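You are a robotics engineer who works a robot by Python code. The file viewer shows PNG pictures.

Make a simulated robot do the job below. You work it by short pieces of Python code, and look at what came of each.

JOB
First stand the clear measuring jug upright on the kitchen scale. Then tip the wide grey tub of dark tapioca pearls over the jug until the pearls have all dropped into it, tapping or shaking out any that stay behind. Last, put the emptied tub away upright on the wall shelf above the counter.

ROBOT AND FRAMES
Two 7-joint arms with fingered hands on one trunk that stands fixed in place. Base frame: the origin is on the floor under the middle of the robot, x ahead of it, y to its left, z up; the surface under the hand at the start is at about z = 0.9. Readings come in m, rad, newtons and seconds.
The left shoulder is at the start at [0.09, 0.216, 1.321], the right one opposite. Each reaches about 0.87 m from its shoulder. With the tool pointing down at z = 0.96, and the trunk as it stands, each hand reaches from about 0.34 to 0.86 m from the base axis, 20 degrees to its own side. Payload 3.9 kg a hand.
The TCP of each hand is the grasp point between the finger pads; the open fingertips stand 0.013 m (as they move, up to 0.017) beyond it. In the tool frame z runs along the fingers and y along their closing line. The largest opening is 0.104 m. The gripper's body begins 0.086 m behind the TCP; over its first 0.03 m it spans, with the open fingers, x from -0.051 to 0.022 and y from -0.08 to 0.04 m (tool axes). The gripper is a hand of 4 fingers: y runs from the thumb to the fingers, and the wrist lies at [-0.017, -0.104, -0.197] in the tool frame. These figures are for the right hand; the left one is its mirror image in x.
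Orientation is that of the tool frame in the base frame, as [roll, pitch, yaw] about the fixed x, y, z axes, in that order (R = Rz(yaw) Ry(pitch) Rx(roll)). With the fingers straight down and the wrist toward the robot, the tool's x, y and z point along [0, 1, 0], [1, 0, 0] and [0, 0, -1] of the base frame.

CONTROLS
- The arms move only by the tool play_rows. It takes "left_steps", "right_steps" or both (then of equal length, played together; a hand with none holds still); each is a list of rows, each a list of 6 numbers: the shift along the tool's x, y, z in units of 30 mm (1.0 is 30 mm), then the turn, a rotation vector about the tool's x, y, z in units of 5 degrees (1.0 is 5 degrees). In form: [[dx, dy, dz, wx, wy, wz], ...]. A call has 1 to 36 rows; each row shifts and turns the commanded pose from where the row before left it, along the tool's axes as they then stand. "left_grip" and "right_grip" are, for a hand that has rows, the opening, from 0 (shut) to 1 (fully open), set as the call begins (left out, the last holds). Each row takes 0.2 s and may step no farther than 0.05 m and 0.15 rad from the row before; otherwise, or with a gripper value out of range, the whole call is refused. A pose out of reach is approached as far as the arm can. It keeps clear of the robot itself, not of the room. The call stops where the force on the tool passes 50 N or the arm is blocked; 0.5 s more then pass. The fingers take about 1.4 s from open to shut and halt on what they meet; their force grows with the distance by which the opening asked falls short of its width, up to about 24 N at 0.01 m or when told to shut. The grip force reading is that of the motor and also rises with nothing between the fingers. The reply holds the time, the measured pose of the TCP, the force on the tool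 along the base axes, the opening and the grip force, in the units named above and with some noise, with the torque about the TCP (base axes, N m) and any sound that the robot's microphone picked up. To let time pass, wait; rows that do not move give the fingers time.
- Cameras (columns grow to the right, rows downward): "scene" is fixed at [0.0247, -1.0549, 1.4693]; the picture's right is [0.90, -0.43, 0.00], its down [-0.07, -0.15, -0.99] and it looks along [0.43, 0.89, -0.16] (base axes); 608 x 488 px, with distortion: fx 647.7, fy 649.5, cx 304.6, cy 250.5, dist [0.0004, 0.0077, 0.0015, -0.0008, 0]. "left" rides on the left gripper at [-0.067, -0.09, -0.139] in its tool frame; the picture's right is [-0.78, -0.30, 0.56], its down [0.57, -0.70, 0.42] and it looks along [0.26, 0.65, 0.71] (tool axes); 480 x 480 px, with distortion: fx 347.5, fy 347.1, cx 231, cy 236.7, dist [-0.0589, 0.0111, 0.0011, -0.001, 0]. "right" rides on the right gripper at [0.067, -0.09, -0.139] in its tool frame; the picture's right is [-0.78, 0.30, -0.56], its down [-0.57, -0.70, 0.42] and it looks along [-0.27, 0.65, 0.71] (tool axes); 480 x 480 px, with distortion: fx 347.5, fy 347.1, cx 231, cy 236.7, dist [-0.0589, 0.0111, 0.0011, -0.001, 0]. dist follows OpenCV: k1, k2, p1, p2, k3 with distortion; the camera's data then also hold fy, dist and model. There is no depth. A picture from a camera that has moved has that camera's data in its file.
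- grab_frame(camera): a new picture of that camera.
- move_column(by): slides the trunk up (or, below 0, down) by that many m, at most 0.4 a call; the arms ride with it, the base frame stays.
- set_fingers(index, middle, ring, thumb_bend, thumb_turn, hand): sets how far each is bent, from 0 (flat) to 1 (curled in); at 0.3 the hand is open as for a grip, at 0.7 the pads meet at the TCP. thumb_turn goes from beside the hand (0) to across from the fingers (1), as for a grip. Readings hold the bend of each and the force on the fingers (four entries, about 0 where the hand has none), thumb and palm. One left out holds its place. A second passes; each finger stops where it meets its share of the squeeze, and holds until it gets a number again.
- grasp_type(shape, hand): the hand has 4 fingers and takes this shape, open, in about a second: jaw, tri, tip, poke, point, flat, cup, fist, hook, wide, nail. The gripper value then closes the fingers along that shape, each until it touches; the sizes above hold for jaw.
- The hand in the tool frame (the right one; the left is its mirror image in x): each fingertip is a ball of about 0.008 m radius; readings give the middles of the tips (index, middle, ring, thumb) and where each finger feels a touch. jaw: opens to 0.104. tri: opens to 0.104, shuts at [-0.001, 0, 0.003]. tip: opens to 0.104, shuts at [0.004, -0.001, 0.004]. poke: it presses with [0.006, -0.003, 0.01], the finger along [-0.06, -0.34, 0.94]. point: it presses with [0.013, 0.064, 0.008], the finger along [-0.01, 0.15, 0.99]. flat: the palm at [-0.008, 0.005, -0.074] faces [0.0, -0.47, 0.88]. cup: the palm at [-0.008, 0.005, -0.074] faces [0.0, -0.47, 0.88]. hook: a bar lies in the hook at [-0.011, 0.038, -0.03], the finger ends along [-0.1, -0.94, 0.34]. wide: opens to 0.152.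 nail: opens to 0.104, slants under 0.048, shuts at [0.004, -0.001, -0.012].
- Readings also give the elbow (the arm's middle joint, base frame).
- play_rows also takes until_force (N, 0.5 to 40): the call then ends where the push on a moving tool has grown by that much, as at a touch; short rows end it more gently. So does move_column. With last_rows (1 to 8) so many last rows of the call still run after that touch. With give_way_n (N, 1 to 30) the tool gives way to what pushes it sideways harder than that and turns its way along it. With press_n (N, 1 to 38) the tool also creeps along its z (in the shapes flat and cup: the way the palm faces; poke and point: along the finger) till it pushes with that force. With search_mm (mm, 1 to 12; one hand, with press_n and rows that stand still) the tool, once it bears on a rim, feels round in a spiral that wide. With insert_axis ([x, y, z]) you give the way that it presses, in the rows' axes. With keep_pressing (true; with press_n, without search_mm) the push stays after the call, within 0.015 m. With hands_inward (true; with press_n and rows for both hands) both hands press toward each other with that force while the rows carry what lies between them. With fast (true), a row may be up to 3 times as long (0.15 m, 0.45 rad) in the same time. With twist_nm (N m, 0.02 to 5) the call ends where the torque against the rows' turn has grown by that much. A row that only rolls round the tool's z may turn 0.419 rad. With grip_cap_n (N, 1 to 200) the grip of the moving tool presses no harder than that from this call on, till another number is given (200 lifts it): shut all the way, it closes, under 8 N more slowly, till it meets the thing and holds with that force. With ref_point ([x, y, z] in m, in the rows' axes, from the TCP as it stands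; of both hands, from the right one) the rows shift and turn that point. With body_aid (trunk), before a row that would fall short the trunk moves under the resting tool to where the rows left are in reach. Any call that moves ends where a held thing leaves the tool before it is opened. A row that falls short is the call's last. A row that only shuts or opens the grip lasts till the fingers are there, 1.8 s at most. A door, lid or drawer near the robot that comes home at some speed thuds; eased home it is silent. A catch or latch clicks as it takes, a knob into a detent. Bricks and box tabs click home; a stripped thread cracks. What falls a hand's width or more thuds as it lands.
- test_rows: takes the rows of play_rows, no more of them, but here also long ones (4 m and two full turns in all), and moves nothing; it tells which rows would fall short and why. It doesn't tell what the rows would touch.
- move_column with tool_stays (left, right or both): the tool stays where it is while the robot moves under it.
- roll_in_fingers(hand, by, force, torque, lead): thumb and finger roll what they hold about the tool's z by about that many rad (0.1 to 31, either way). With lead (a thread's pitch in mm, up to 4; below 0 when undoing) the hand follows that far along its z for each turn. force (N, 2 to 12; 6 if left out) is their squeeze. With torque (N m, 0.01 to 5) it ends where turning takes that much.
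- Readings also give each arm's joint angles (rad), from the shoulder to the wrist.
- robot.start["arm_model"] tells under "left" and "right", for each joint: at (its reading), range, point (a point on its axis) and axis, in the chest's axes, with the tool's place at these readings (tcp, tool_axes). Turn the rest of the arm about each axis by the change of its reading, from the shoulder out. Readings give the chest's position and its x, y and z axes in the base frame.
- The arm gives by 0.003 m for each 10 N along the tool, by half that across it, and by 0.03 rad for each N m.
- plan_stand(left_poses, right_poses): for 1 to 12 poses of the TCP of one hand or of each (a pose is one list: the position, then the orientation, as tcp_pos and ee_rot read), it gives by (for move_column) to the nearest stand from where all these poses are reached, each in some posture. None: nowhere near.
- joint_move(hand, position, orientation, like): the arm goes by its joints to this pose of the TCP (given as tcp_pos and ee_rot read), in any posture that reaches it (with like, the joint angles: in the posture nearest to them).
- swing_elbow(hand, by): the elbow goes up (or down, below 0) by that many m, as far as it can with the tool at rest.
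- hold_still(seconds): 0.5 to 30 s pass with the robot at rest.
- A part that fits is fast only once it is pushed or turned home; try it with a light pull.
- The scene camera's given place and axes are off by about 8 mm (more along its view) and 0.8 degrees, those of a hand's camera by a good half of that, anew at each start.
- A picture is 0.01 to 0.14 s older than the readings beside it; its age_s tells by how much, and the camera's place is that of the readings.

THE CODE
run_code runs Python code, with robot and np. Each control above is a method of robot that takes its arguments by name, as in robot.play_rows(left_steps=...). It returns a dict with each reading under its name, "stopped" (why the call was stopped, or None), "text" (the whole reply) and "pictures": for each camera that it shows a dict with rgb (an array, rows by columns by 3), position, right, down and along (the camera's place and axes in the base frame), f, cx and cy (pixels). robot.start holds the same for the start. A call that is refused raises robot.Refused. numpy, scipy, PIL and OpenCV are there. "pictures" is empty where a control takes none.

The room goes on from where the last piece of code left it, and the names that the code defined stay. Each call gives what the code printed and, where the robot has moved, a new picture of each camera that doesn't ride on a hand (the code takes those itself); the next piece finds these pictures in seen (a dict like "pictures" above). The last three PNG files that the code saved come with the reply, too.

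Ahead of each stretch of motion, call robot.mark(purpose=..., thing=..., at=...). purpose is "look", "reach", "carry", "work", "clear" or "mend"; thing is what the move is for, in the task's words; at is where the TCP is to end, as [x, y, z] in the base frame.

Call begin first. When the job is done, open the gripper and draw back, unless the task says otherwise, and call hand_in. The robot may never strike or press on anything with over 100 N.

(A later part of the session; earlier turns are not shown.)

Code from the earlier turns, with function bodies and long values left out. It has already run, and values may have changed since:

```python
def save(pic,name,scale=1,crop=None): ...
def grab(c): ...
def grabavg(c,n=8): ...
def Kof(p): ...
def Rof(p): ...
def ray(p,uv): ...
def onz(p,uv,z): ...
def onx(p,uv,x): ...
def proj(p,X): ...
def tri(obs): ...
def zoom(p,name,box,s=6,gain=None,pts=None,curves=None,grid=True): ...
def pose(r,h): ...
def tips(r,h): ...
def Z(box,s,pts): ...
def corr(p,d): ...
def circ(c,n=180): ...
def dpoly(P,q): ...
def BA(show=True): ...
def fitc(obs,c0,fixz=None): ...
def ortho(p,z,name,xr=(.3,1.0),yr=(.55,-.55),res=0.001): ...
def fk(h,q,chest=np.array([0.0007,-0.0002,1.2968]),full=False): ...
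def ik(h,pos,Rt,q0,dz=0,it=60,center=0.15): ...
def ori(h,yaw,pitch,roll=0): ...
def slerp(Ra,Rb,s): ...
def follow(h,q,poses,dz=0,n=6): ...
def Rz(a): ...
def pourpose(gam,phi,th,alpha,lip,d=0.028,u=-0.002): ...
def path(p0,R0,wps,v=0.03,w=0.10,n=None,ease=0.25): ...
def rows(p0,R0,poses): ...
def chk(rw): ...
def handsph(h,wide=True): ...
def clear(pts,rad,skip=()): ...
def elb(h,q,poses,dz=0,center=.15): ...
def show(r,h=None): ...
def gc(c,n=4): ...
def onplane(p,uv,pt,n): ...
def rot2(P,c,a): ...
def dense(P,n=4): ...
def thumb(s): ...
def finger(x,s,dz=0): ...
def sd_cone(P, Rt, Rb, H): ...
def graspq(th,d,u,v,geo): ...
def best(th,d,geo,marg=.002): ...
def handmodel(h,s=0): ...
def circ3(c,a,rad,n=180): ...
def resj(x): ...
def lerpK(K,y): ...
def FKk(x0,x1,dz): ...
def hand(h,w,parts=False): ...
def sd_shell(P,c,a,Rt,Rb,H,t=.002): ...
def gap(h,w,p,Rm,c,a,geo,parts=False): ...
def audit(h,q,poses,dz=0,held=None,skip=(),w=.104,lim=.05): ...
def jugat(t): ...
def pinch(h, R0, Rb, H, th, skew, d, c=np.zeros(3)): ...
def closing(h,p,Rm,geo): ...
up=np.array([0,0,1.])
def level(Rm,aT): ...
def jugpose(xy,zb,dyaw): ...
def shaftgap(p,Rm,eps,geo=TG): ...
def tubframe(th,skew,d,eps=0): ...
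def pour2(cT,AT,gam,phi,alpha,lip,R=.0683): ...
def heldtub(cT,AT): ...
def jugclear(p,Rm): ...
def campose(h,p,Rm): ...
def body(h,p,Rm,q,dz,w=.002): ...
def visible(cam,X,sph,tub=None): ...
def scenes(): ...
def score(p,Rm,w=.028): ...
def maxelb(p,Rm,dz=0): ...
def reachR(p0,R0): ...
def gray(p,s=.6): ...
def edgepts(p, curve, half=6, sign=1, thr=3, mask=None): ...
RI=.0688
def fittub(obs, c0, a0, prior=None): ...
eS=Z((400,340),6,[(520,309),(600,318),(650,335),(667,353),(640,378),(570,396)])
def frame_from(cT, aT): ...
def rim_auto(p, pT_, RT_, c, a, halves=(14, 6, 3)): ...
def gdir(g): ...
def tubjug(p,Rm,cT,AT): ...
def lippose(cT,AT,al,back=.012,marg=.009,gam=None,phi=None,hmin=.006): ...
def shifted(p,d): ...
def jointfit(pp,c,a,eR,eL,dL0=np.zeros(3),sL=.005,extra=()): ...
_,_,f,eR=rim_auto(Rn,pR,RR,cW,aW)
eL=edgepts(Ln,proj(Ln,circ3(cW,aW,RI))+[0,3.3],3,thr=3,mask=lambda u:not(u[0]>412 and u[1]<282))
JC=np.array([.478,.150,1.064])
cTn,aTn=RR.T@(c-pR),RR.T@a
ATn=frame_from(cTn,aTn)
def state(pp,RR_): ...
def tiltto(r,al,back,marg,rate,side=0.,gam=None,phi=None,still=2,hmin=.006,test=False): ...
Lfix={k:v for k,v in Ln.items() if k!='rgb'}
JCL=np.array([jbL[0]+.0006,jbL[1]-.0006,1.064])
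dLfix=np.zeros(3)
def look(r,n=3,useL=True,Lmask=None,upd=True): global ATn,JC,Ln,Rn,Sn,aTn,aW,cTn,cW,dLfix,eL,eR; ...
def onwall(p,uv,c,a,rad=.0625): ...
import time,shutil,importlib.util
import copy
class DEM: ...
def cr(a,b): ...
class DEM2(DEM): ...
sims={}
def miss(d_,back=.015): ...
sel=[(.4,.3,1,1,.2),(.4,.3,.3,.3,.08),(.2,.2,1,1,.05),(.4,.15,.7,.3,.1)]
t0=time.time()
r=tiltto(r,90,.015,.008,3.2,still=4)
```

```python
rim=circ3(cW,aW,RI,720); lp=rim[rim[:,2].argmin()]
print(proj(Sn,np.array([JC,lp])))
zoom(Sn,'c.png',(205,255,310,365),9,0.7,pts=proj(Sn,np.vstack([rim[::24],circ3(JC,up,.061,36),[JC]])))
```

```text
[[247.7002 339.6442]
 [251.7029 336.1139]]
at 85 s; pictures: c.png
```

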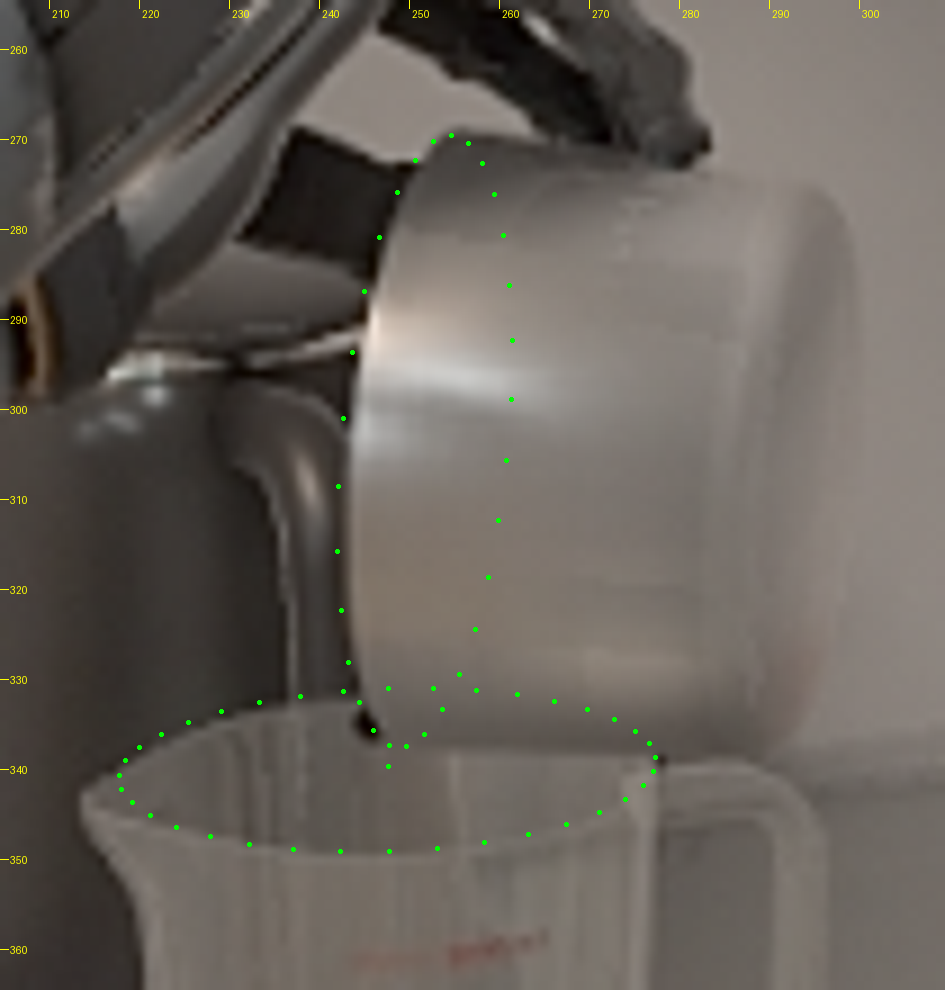

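```python
def look2(r,n=3,useS=True,box=(165,235,360,475)):
    global cTn,aTn,ATn,Rn,Ln,Sn,cW,aW,eR,eS
    Rn=gc('right',n);Ln=gc('left',n);Sn=gc('scene',n); Ln.update(Lfix)
    pp,RR_=pose(r,'right'); c0,a0=pp+RR_@cTn,RR_@aTn
    cam=campose('right',pp,RR_); Rn.update({k:cam[k] for k in ('position','right','down','along')})
    cW,aW,f,eR=rim_auto(Rn,pp,RR_,c0,a0)
    eS=np.zeros((0,2))
    if useS:
        rim=circ3(cW,aW,.07,120); uv=proj(Sn,rim); d=np.linalg.norm(rim-Sn['position'],axis=1); good=uv[(d<np.percentile(d,30))]
        mk=lambda u:np.linalg.norm(good-u,axis=1).min()<.5 and 298<u[1]<330
        eS=edgepts(Sn,uv,4,sign=-1,thr=5,mask=mk).reshape(-1,2)
    cW,aW,d,f=jointfit(pp,cW,aW,eR,np.zeros((0,2)),dLfix,.003,extra=[(Sn,eS,.07,0,.7)] if len(eS)>3 else ())
    cTn,aTn=RR_.T@(cW-pp),RR_.T@aW; ATn=frame_from(cTn,aTn)
    print('fit R',len(eR),np.abs(f[:len(eR)]).mean().round(2),'S',len(eS),np.abs(f[len(eR)+5:]).mean().round(2) if len(eS)>3 else None,'in hand',cTn,aTn)
    print({k:round(float(v),4) for k,v in state(pp,RR_).items()},'gap to jug %.4f'%tubjug(pp,RR_,cTn,ATn))
    rim=circ3(cW,aW,RI); Ls=shifted(Ln,dLfix)
    zoom(Rn,'a.png',(0,200,480,480),2,0.6,pts=eR[::3])
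    zoom(Ln,'b.png',(270,270,480,480),4.8,0.65,pts=proj(Ls,rim[::6]),curves=[proj(Ln,circ3(JCL,up,.058))])
    zoom(Sn,'c.png',box,4.8,0.7,pts=proj(Sn,np.vstack([rim[::6],tips(r,'right')])))
look2(r)
```

```text
fit R 118 0.18 S 19 0.36 in hand [ 0.0235 -0.0686 -0.0228] [ 0.6144 -0.0185 -0.7888]
{'tilt': 85.6391, 'gam': 143.3584, 'phi': 66.9002, 'fwd': -0.0081, 'left': 0.0008, 'up': 0.0111} gap to jug 0.0094
at 85 s; pictures: a.png, b.png, c.png
```

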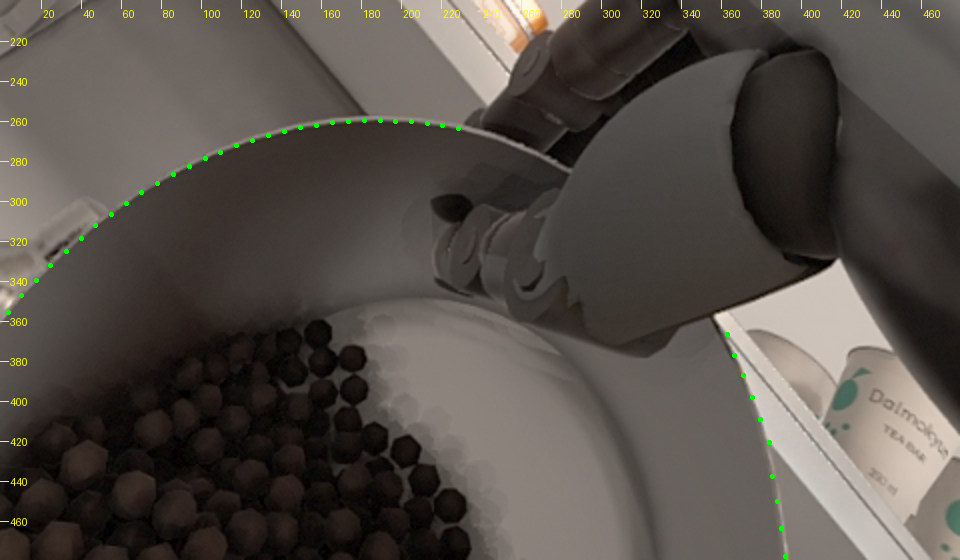

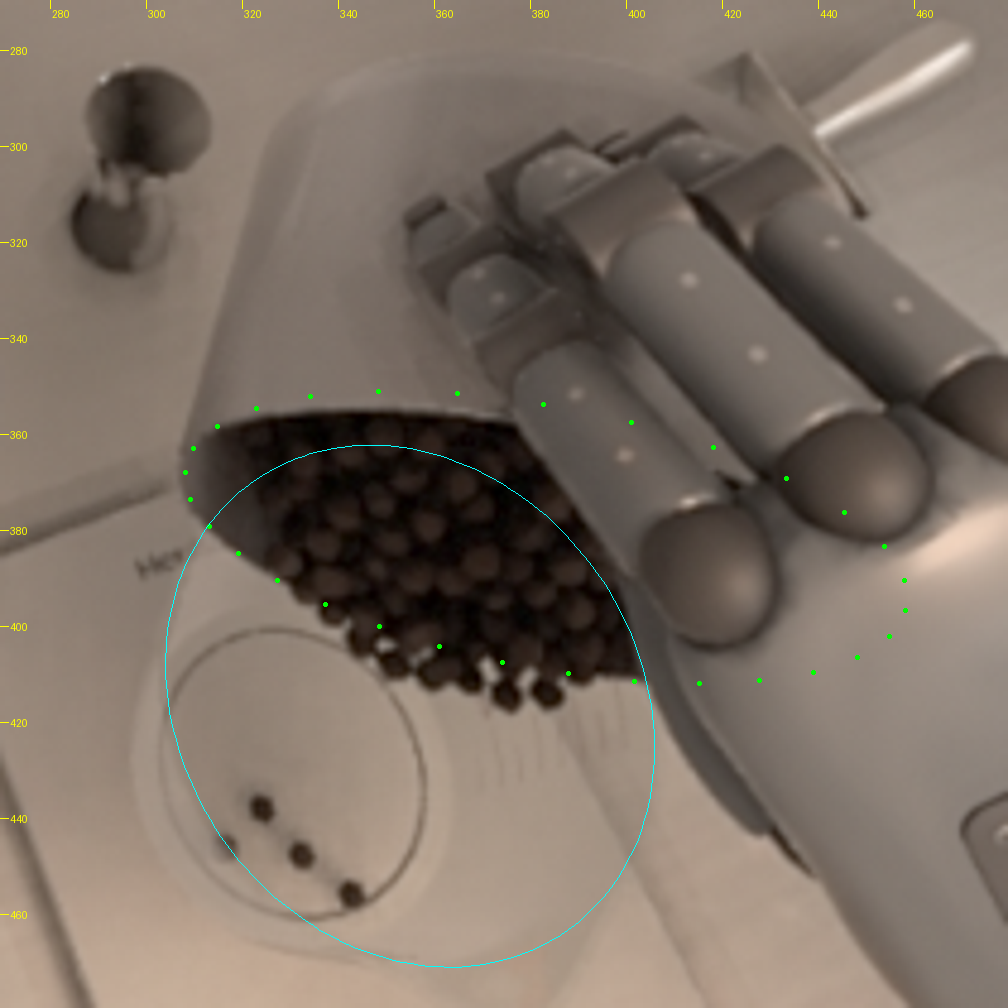

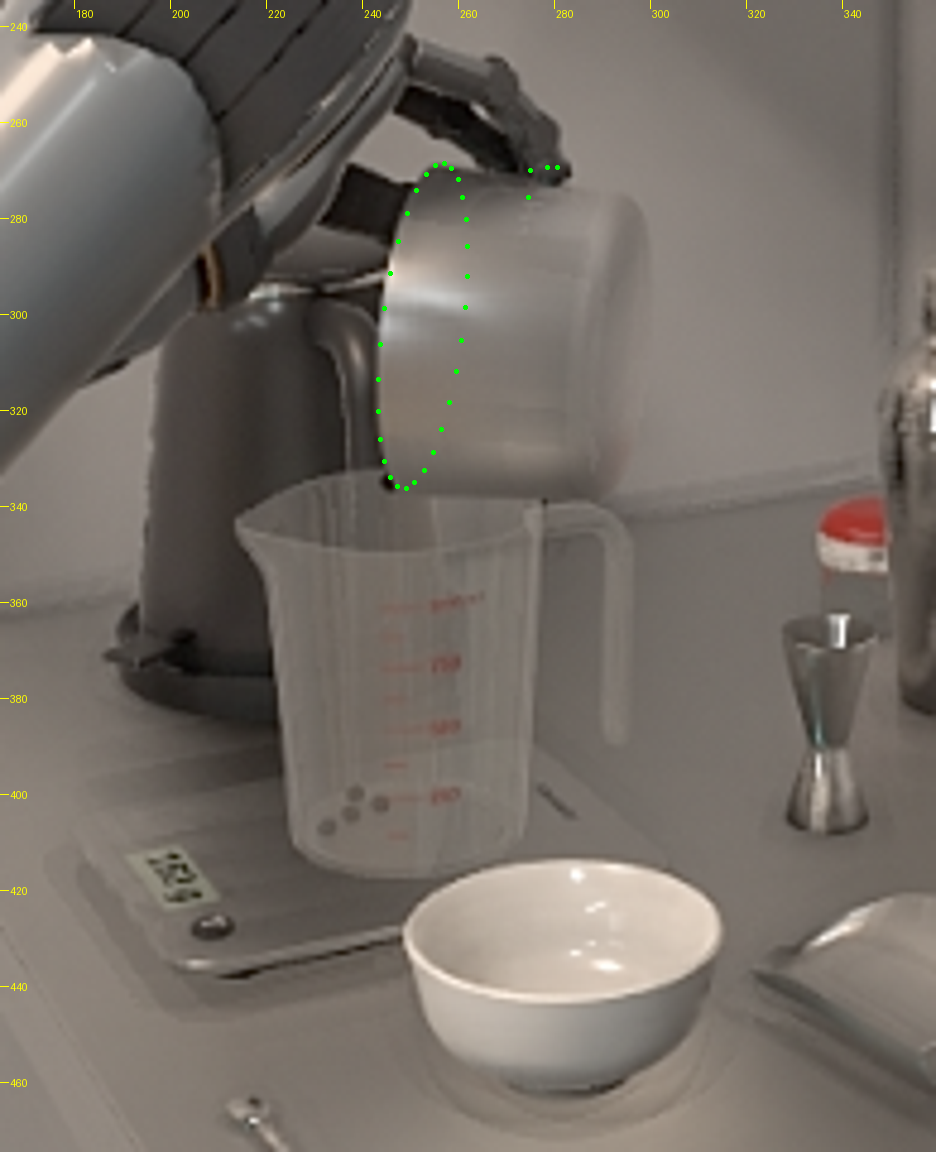

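```python
def look2(r,n=3,useS=True,Lmask=None,box=(165,235,360,475)):
    global cTn,aTn,ATn,Rn,Ln,Sn,cW,aW,eR,eS,eL
    Rn=gc('right',n);Ln=gc('left',n);Sn=gc('scene',n); Ln.update(Lfix)
    pp,RR_=pose(r,'right'); c0,a0=pp+RR_@cTn,RR_@aTn
    cam=campose('right',pp,RR_); Rn.update({k:cam[k] for k in ('position','right','down','along')})
    cW,aW,f,eR=rim_auto(Rn,pp,RR_,c0,a0)
    eS=np.zeros((0,2)); eL=np.zeros((0,2))
    if useS:
        rim=circ3(cW,aW,.07,120); uv=proj(Sn,rim); d=np.linalg.norm(rim-Sn['position'],axis=1); good=uv[(d<np.percentile(d,30))]
        mk=lambda u:np.linalg.norm(good-u,axis=1).min()<.5 and 298<u[1]<330
        eS=edgepts(Sn,uv,4,sign=-1,thr=5,mask=mk).reshape(-1,2)
    if Lmask is not None:
        rim=circ3(c0,a0,RI); uv=proj(shifted(Ln,dLfix),rim); good=uv[rim[:,2]>c0[2]+.015]
        eL=edgepts(Ln,uv,8,thr=5,mask=lambda u:np.linalg.norm(good-u,axis=1).min()<.5 and Lmask(u)).reshape(-1,2)
    cW,aW,d,f=jointfit(pp,c0,a0,eR,eL,dLfix,.0007,extra=[(Sn,eS,.07,0,.7)] if len(eS)>3 else ())
    cTn,aTn=RR_.T@(cW-pp),RR_.T@aW; ATn=frame_from(cTn,aTn)
    print('fit R',len(eR),np.abs(f[:len(eR)]).mean().round(2),'L',len(eL),'S',len(eS),np.abs(f[len(eR)+5:]).mean().round(2) if len(eS)+len(eL)>3 else None,'in hand',cTn,aTn,'dL',d)
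    print({k:round(float(v),4) for k,v in state(pp,RR_).items()},'gap to jug %.4f'%tubjug(pp,RR_,cTn,ATn))
    rim=circ3(cW,aW,RI); Ls=shifted(Ln,dLfix)
    zoom(Rn,'a.png',(0,200,480,480),2,0.6,pts=eR[::3])
    zoom(Ln,'b.png',(270,270,480,480),4.8,0.65,pts=proj(Ls,rim[::6]),curves=[proj(Ln,circ3(JCL,up,.058))])
    zoom(Sn,'c.png',box,4.8,0.7,pts=proj(Sn,np.vstack([rim[::6],tips(r,'right')])))
print(dLfix)
look2(r,Lmask=lambda u:315<u[0]<374)
```

```text
[-0.0006 -0.0025 -0.002 ]
fit R 116 0.24 L 27 S 19 0.26 in hand [ 0.0238 -0.0701 -0.023 ] [ 0.6207 -0.0429 -0.7829] dL [-0.0007 -0.0047 -0.0018]
{'tilt': 87.11, 'gam': 143.5472, 'phi': 67.1272, 'fwd': -0.0094, 'left': 0.002, 'up': 0.0097} gap to jug 0.0099
at 85 s; pictures: a.png, b.png, c.png
```

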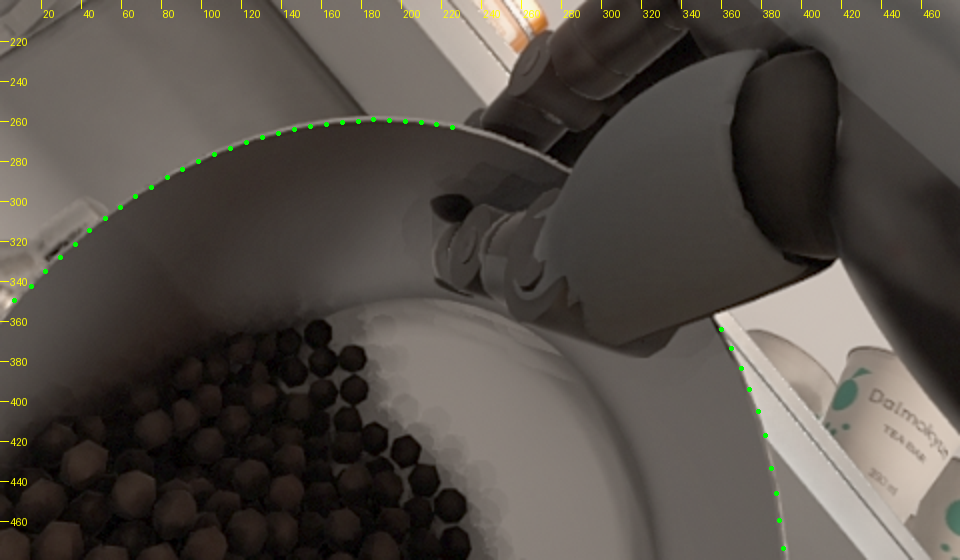

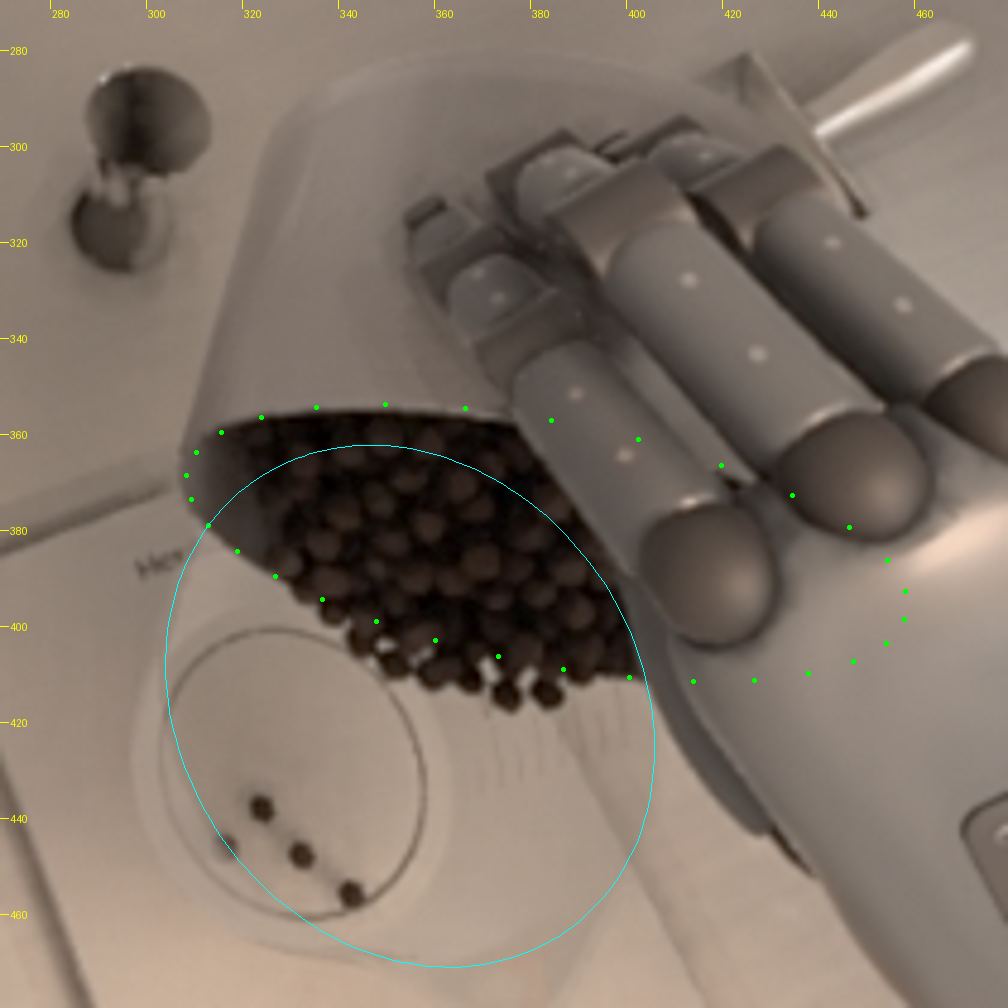

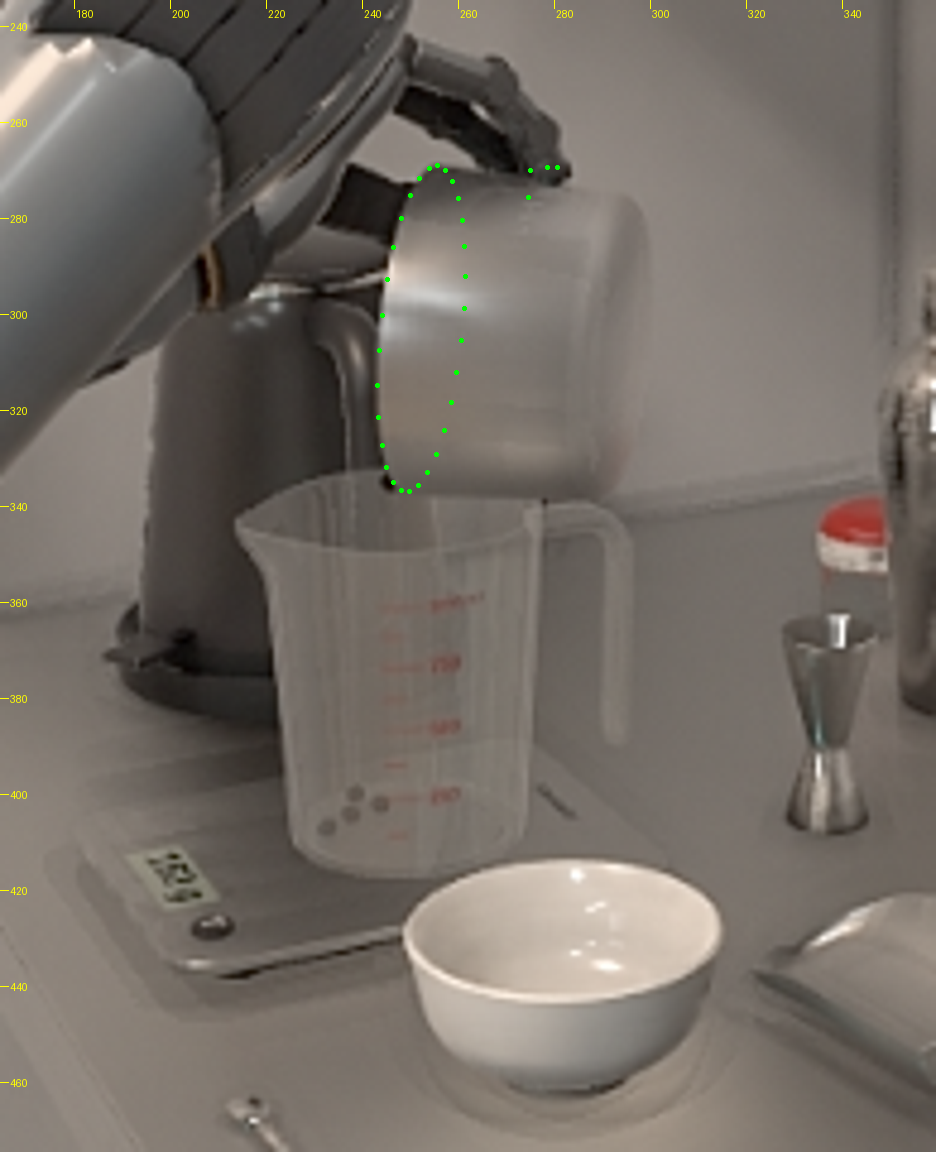

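```python
r=tiltto(r,96,.019,.008,3.2,still=4)
look2(r,Lmask=lambda u:315<u[0]<364)
```

```text
(18, np.float64(0.0017), np.float64(0.012)) min gap 0.0086 hand 0.055 every row is in reach {'tilt': 96.0, 'gam': 143.0, 'phi': 67.3111, 'fwd': -0.019, 'left': 0.0002, 'up': 0.006}
{'time': 88.9, 'stopped': None, 'right_mean force': [0.38, 0.09, -2.48], 'right_torque': [0.13, 0.02, -0.01], 'right_finger forces': [17.3, 4.0, 1.4, 0.0, 25.1, 0.0], 'right_joint angles': [2.487, 0.513, -1.73, 1.957, -2.691, 1.576, -1.436]} []
fit R 111 0.31 L 22 S 13 1.12 in hand [ 0.0279 -0.0696 -0.0284] [ 0.6868  0.0416 -0.7257] dL [ 0.0014 -0.0018 -0.0021]
{'tilt': 94.0333, 'gam': 136.5171, 'phi': 64.5539, 'fwd': -0.0099, 'left': -0.0009, 'up': 0.0049} gap to jug 0.0118
at 90 s; pictures: scene, a.png, b.png, c.png
```

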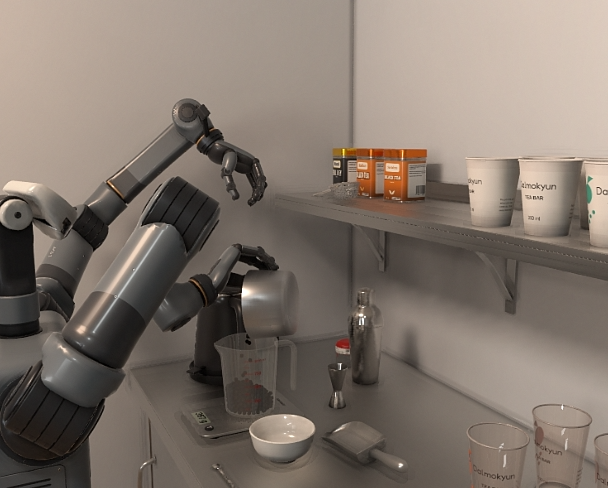

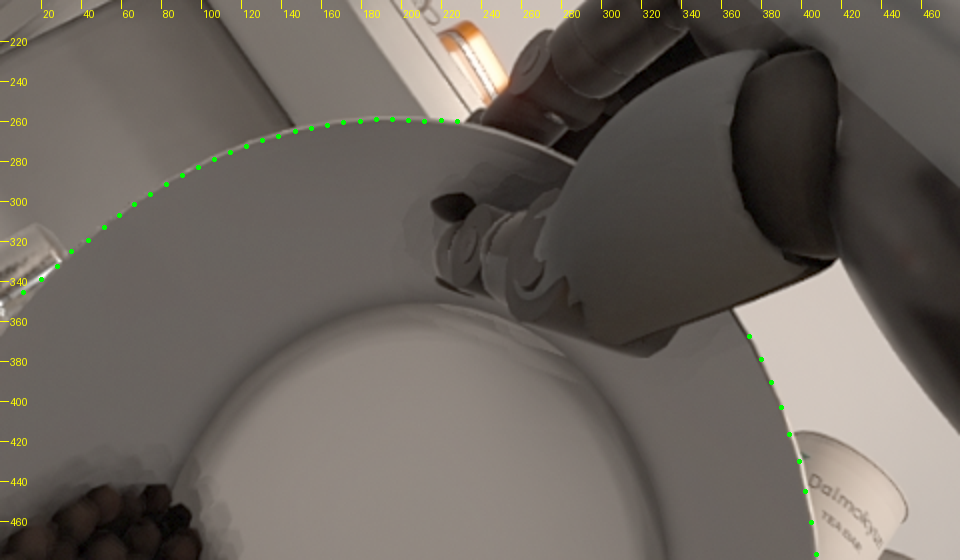

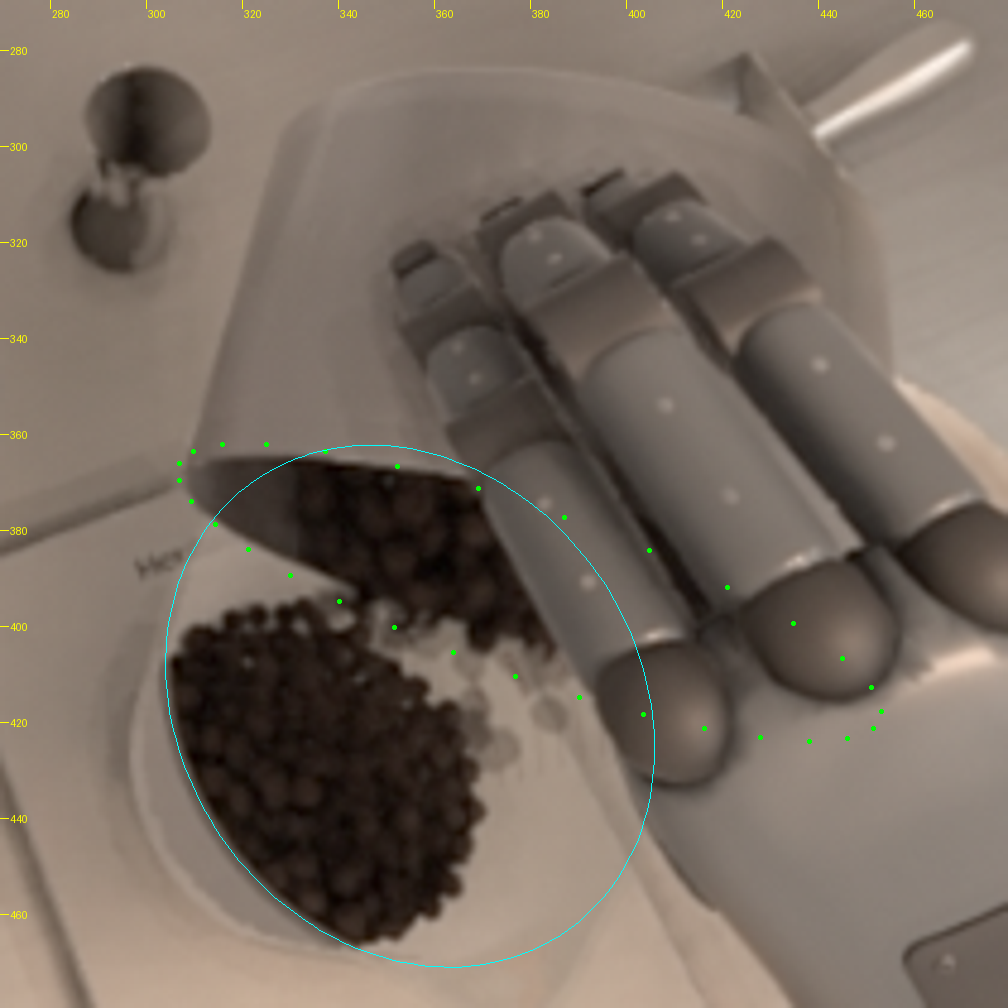

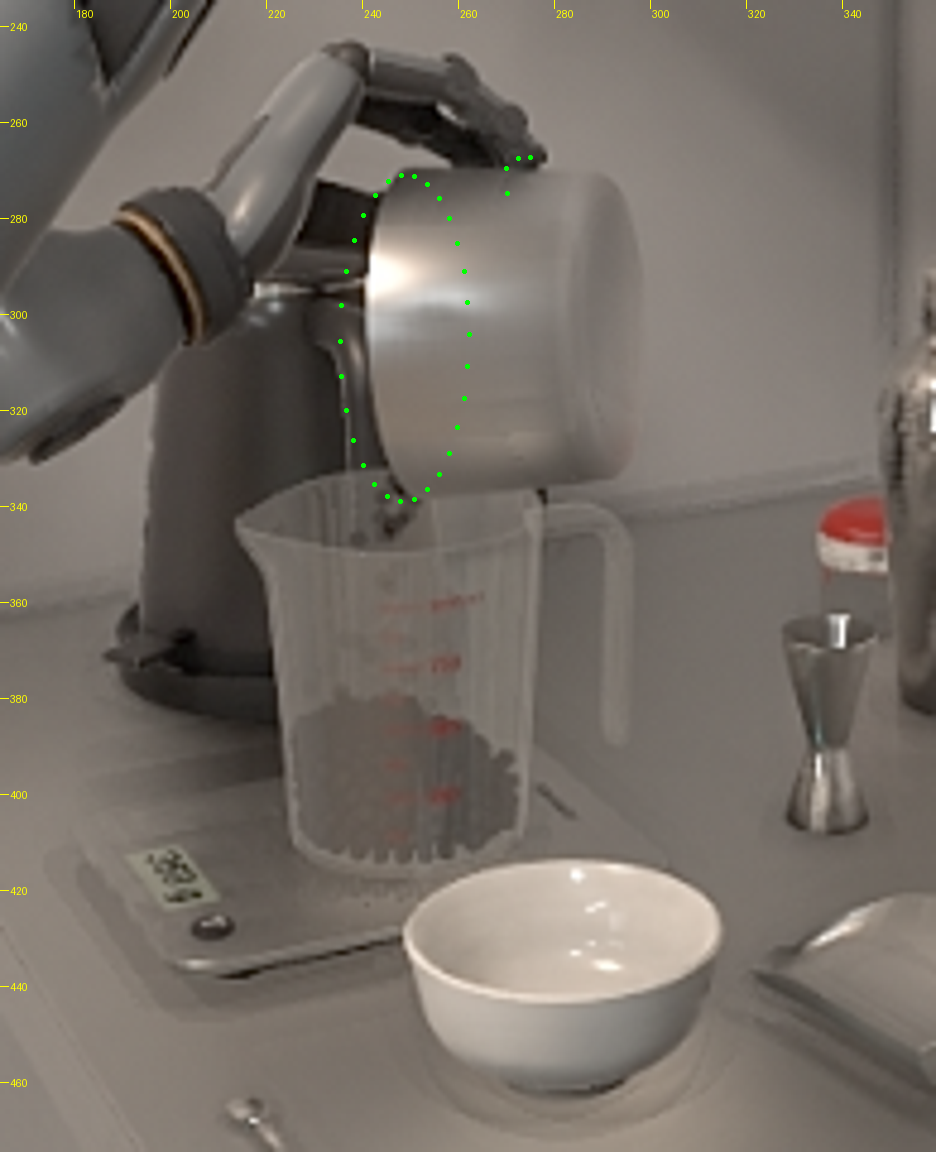

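```python
def look2(r,n=3,useS=True,Lmask=None,box=(165,235,360,475),new=True,Sv=(285,330)):
    global cTn,aTn,ATn,Rn,Ln,Sn,cW,aW,eR,eS,eL
    pp,RR_=pose(r,'right'); c0,a0=pp+RR_@cTn,RR_@aTn
    if new:
        Rn=gc('right',n);Ln=gc('left',n);Sn=gc('scene',n); Ln.update(Lfix)
        cam=campose('right',pp,RR_); Rn.update({k:cam[k] for k in ('position','right','down','along')})
    cW,aW,f,eR=rim_auto(Rn,pp,RR_,c0,a0)
    eS=np.zeros((0,2)); eL=np.zeros((0,2))
    if useS:
        rim=circ3(c0,a0,.07,120); uv=proj(Sn,rim); d=np.linalg.norm(rim-Sn['position'],axis=1); good=uv[(d<np.percentile(d,35))]
        mk=lambda u:np.linalg.norm(good-u,axis=1).min()<.5 and Sv[0]<u[1]<Sv[1]
        eS=edgepts(Sn,uv,4,sign=-1,thr=8,mask=mk).reshape(-1,2)
    if Lmask is not None:
        rim=circ3(c0,a0,RI); uv=proj(shifted(Ln,dLfix),rim); good=uv[rim[:,2]>c0[2]+.015]
        eL=edgepts(Ln,uv,8,thr=5,mask=lambda u:np.linalg.norm(good-u,axis=1).min()<.5 and Lmask(u)).reshape(-1,2)
    cW,aW,d,f=jointfit(pp,c0,a0,eR,eL,dLfix,.0007,extra=[(Sn,eS,.07,0,.5)] if len(eS)>3 else ())
    cTn,aTn=RR_.T@(cW-pp),RR_.T@aW; ATn=frame_from(cTn,aTn)
    print('fit R',len(eR),np.abs(f[:len(eR)]).mean().round(2),'L',len(eL),'S',len(eS),np.abs(f[len(eR)+5:]).mean().round(2) if len(eS)+len(eL)>3 else None,'in hand',cTn,aTn,'dL',d)
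    print({k:round(float(v),4) for k,v in state(pp,RR_).items()},'gap to jug %.4f'%tubjug(pp,RR_,cTn,ATn))
    rim=circ3(cW,aW,RI); Ls=shifted(Ln,dLfix)
    zoom(Rn,'a.png',(0,200,480,480),2,0.6,pts=eR[::3])
    zoom(Ln,'b.png',(270,270,480,480),4.8,0.65,pts=proj(Ls,rim[::6]),curves=[proj(Ln,circ3(JCL,up,.058))])
    zoom(Sn,'c.png',box,4.8,0.7,pts=proj(Sn,np.vstack([rim[::6],tips(r,'right')])))
cTn=np.array([0.0245,-0.0685,-0.024]); aTn=np.array([0.66,-0.02,-0.75]); aTn/=np.linalg.norm(aTn); ATn=frame_from(cTn,aTn)
look2(r,Lmask=lambda u:315<u[0]<364)
```

```text
fit R 111 0.35 L 22 S 26 0.67 in hand [ 0.0211 -0.0691 -0.0278] [ 0.6062 -0.02   -0.7951] dL [-0.0013 -0.0029 -0.002 ]
{'tilt': 94.4649, 'gam': 143.5656, 'phi': 62.9935, 'fwd': -0.0149, 'left': 0.0036, 'up': 0.008} gap to jug 0.0132
at 92 s; pictures: a.png, b.png, c.png
```

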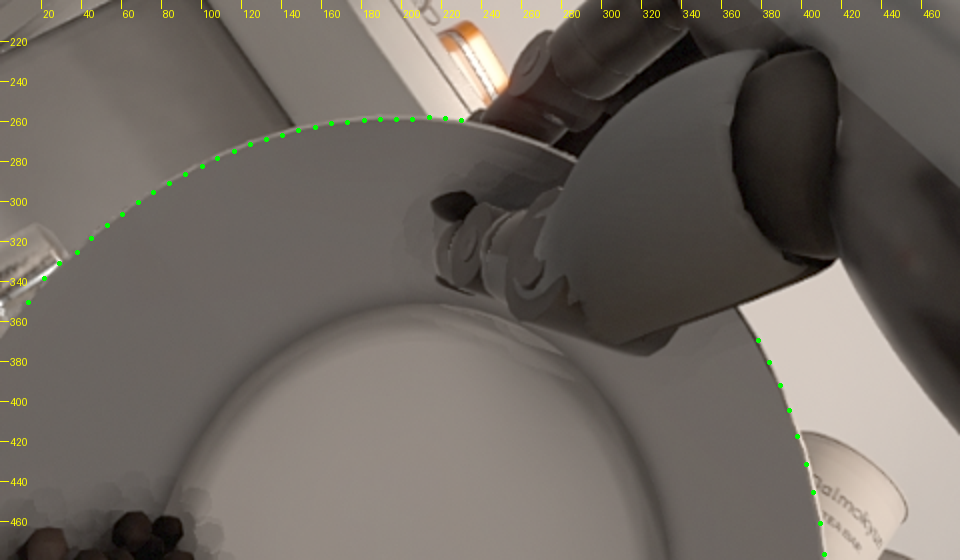

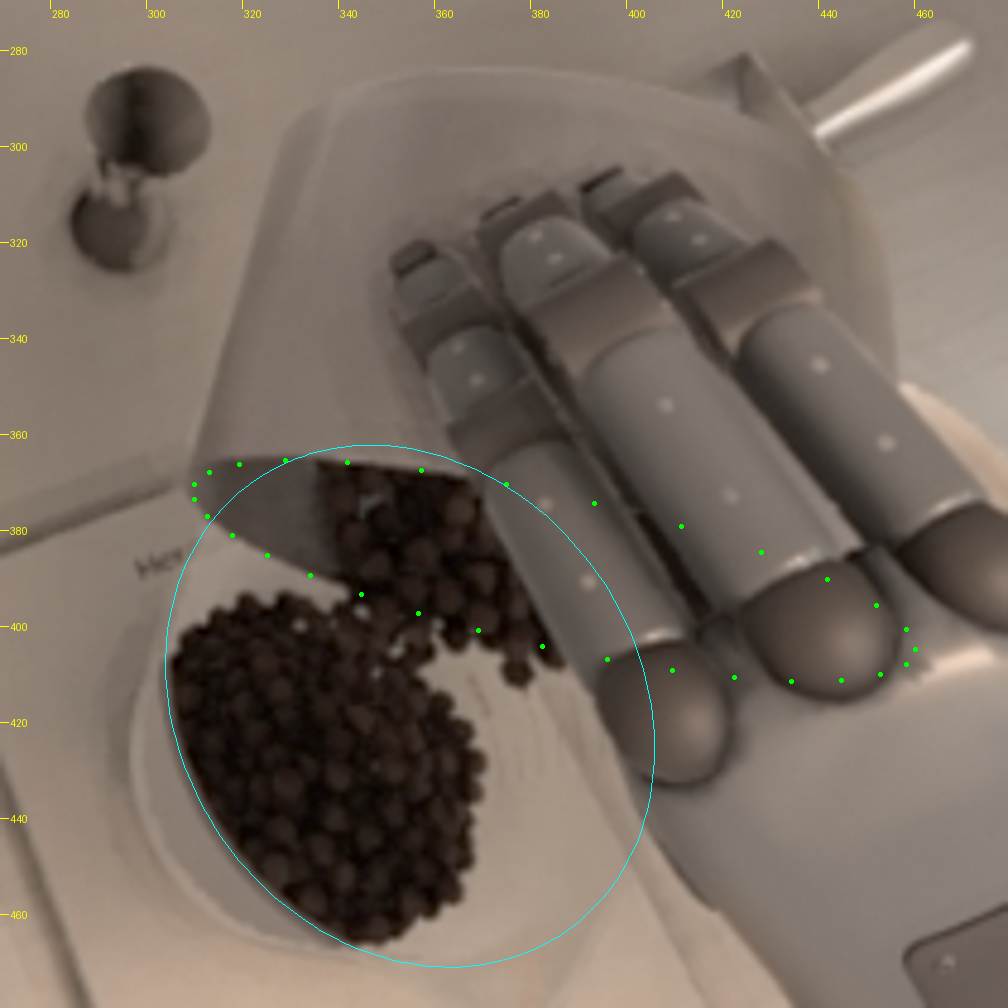

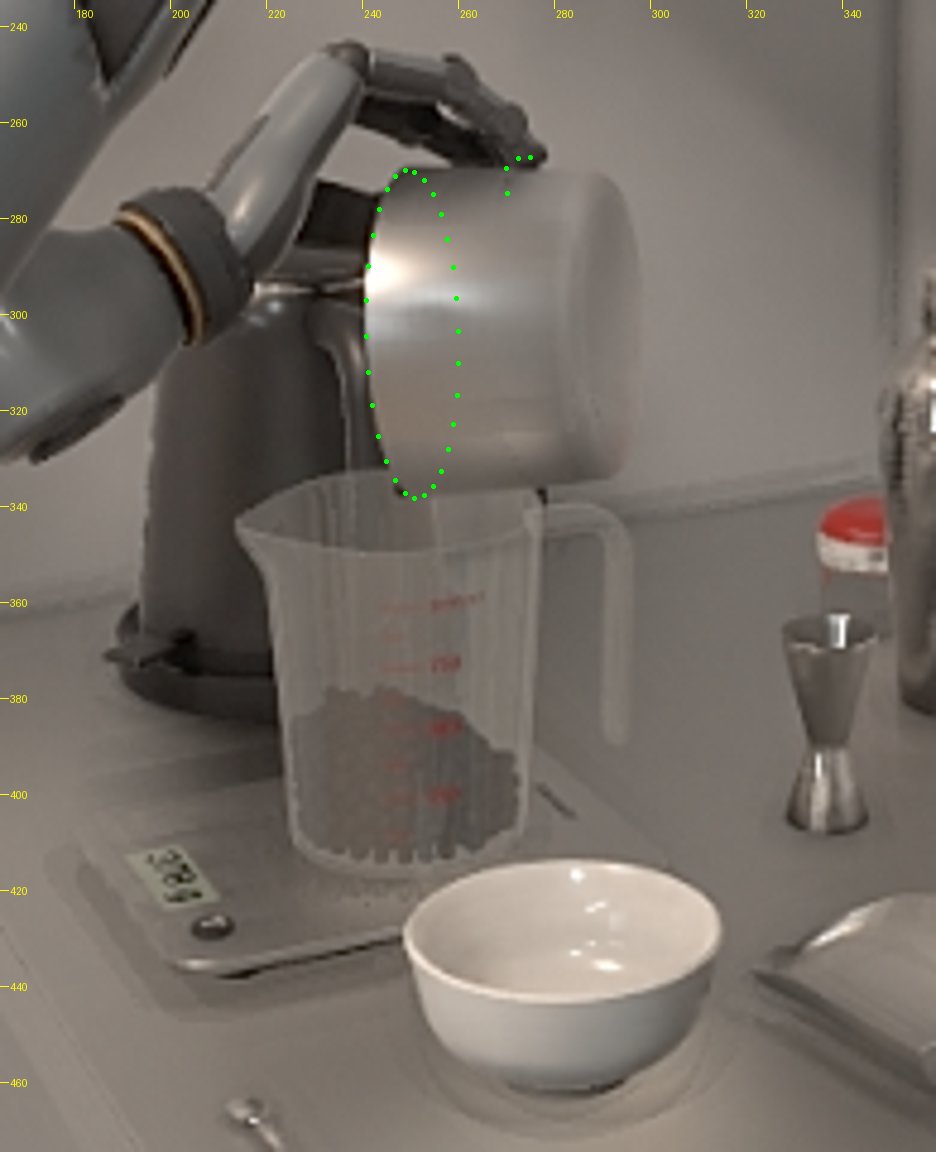

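```python
r=tiltto(r,112,.015,.008,4.5,side=.001,still=5)
look2(r,Lmask=None)
```

```text
(25, np.float64(0.0022), np.float64(0.016)) min gap 0.0135 hand 0.036 every row is in reach {'tilt': 112.0, 'gam': 143.0, 'phi': 62.8204, 'fwd': -0.015, 'left': 0.0008, 'up': 0.006}
{'time': 98.0, 'stopped': None, 'right_mean force': [-0.04, -0.02, -2.0], 'right_torque': [0.1, -0.01, -0.01], 'right_finger forces': [17.4, 4.6, 2.0, 0.0, 24.8, 0.0], 'right_joint angles': [2.63, 0.311, -1.84, 1.943, -2.752, 1.702, -1.468]} []
fit R 113 0.28 L 0 S 27 0.23 in hand [ 0.0209 -0.0663 -0.0325] [ 0.6038  0.034  -0.7964] dL [-0.0006 -0.0025 -0.002 ]
{'tilt': 109.1874, 'gam': 141.335, 'phi': 60.9354, 'fwd': -0.008, 'left': 0.0019, 'up': 0.0067} gap to jug 0.0251
at 99 s; pictures: scene, a.png, b.png, c.png
```

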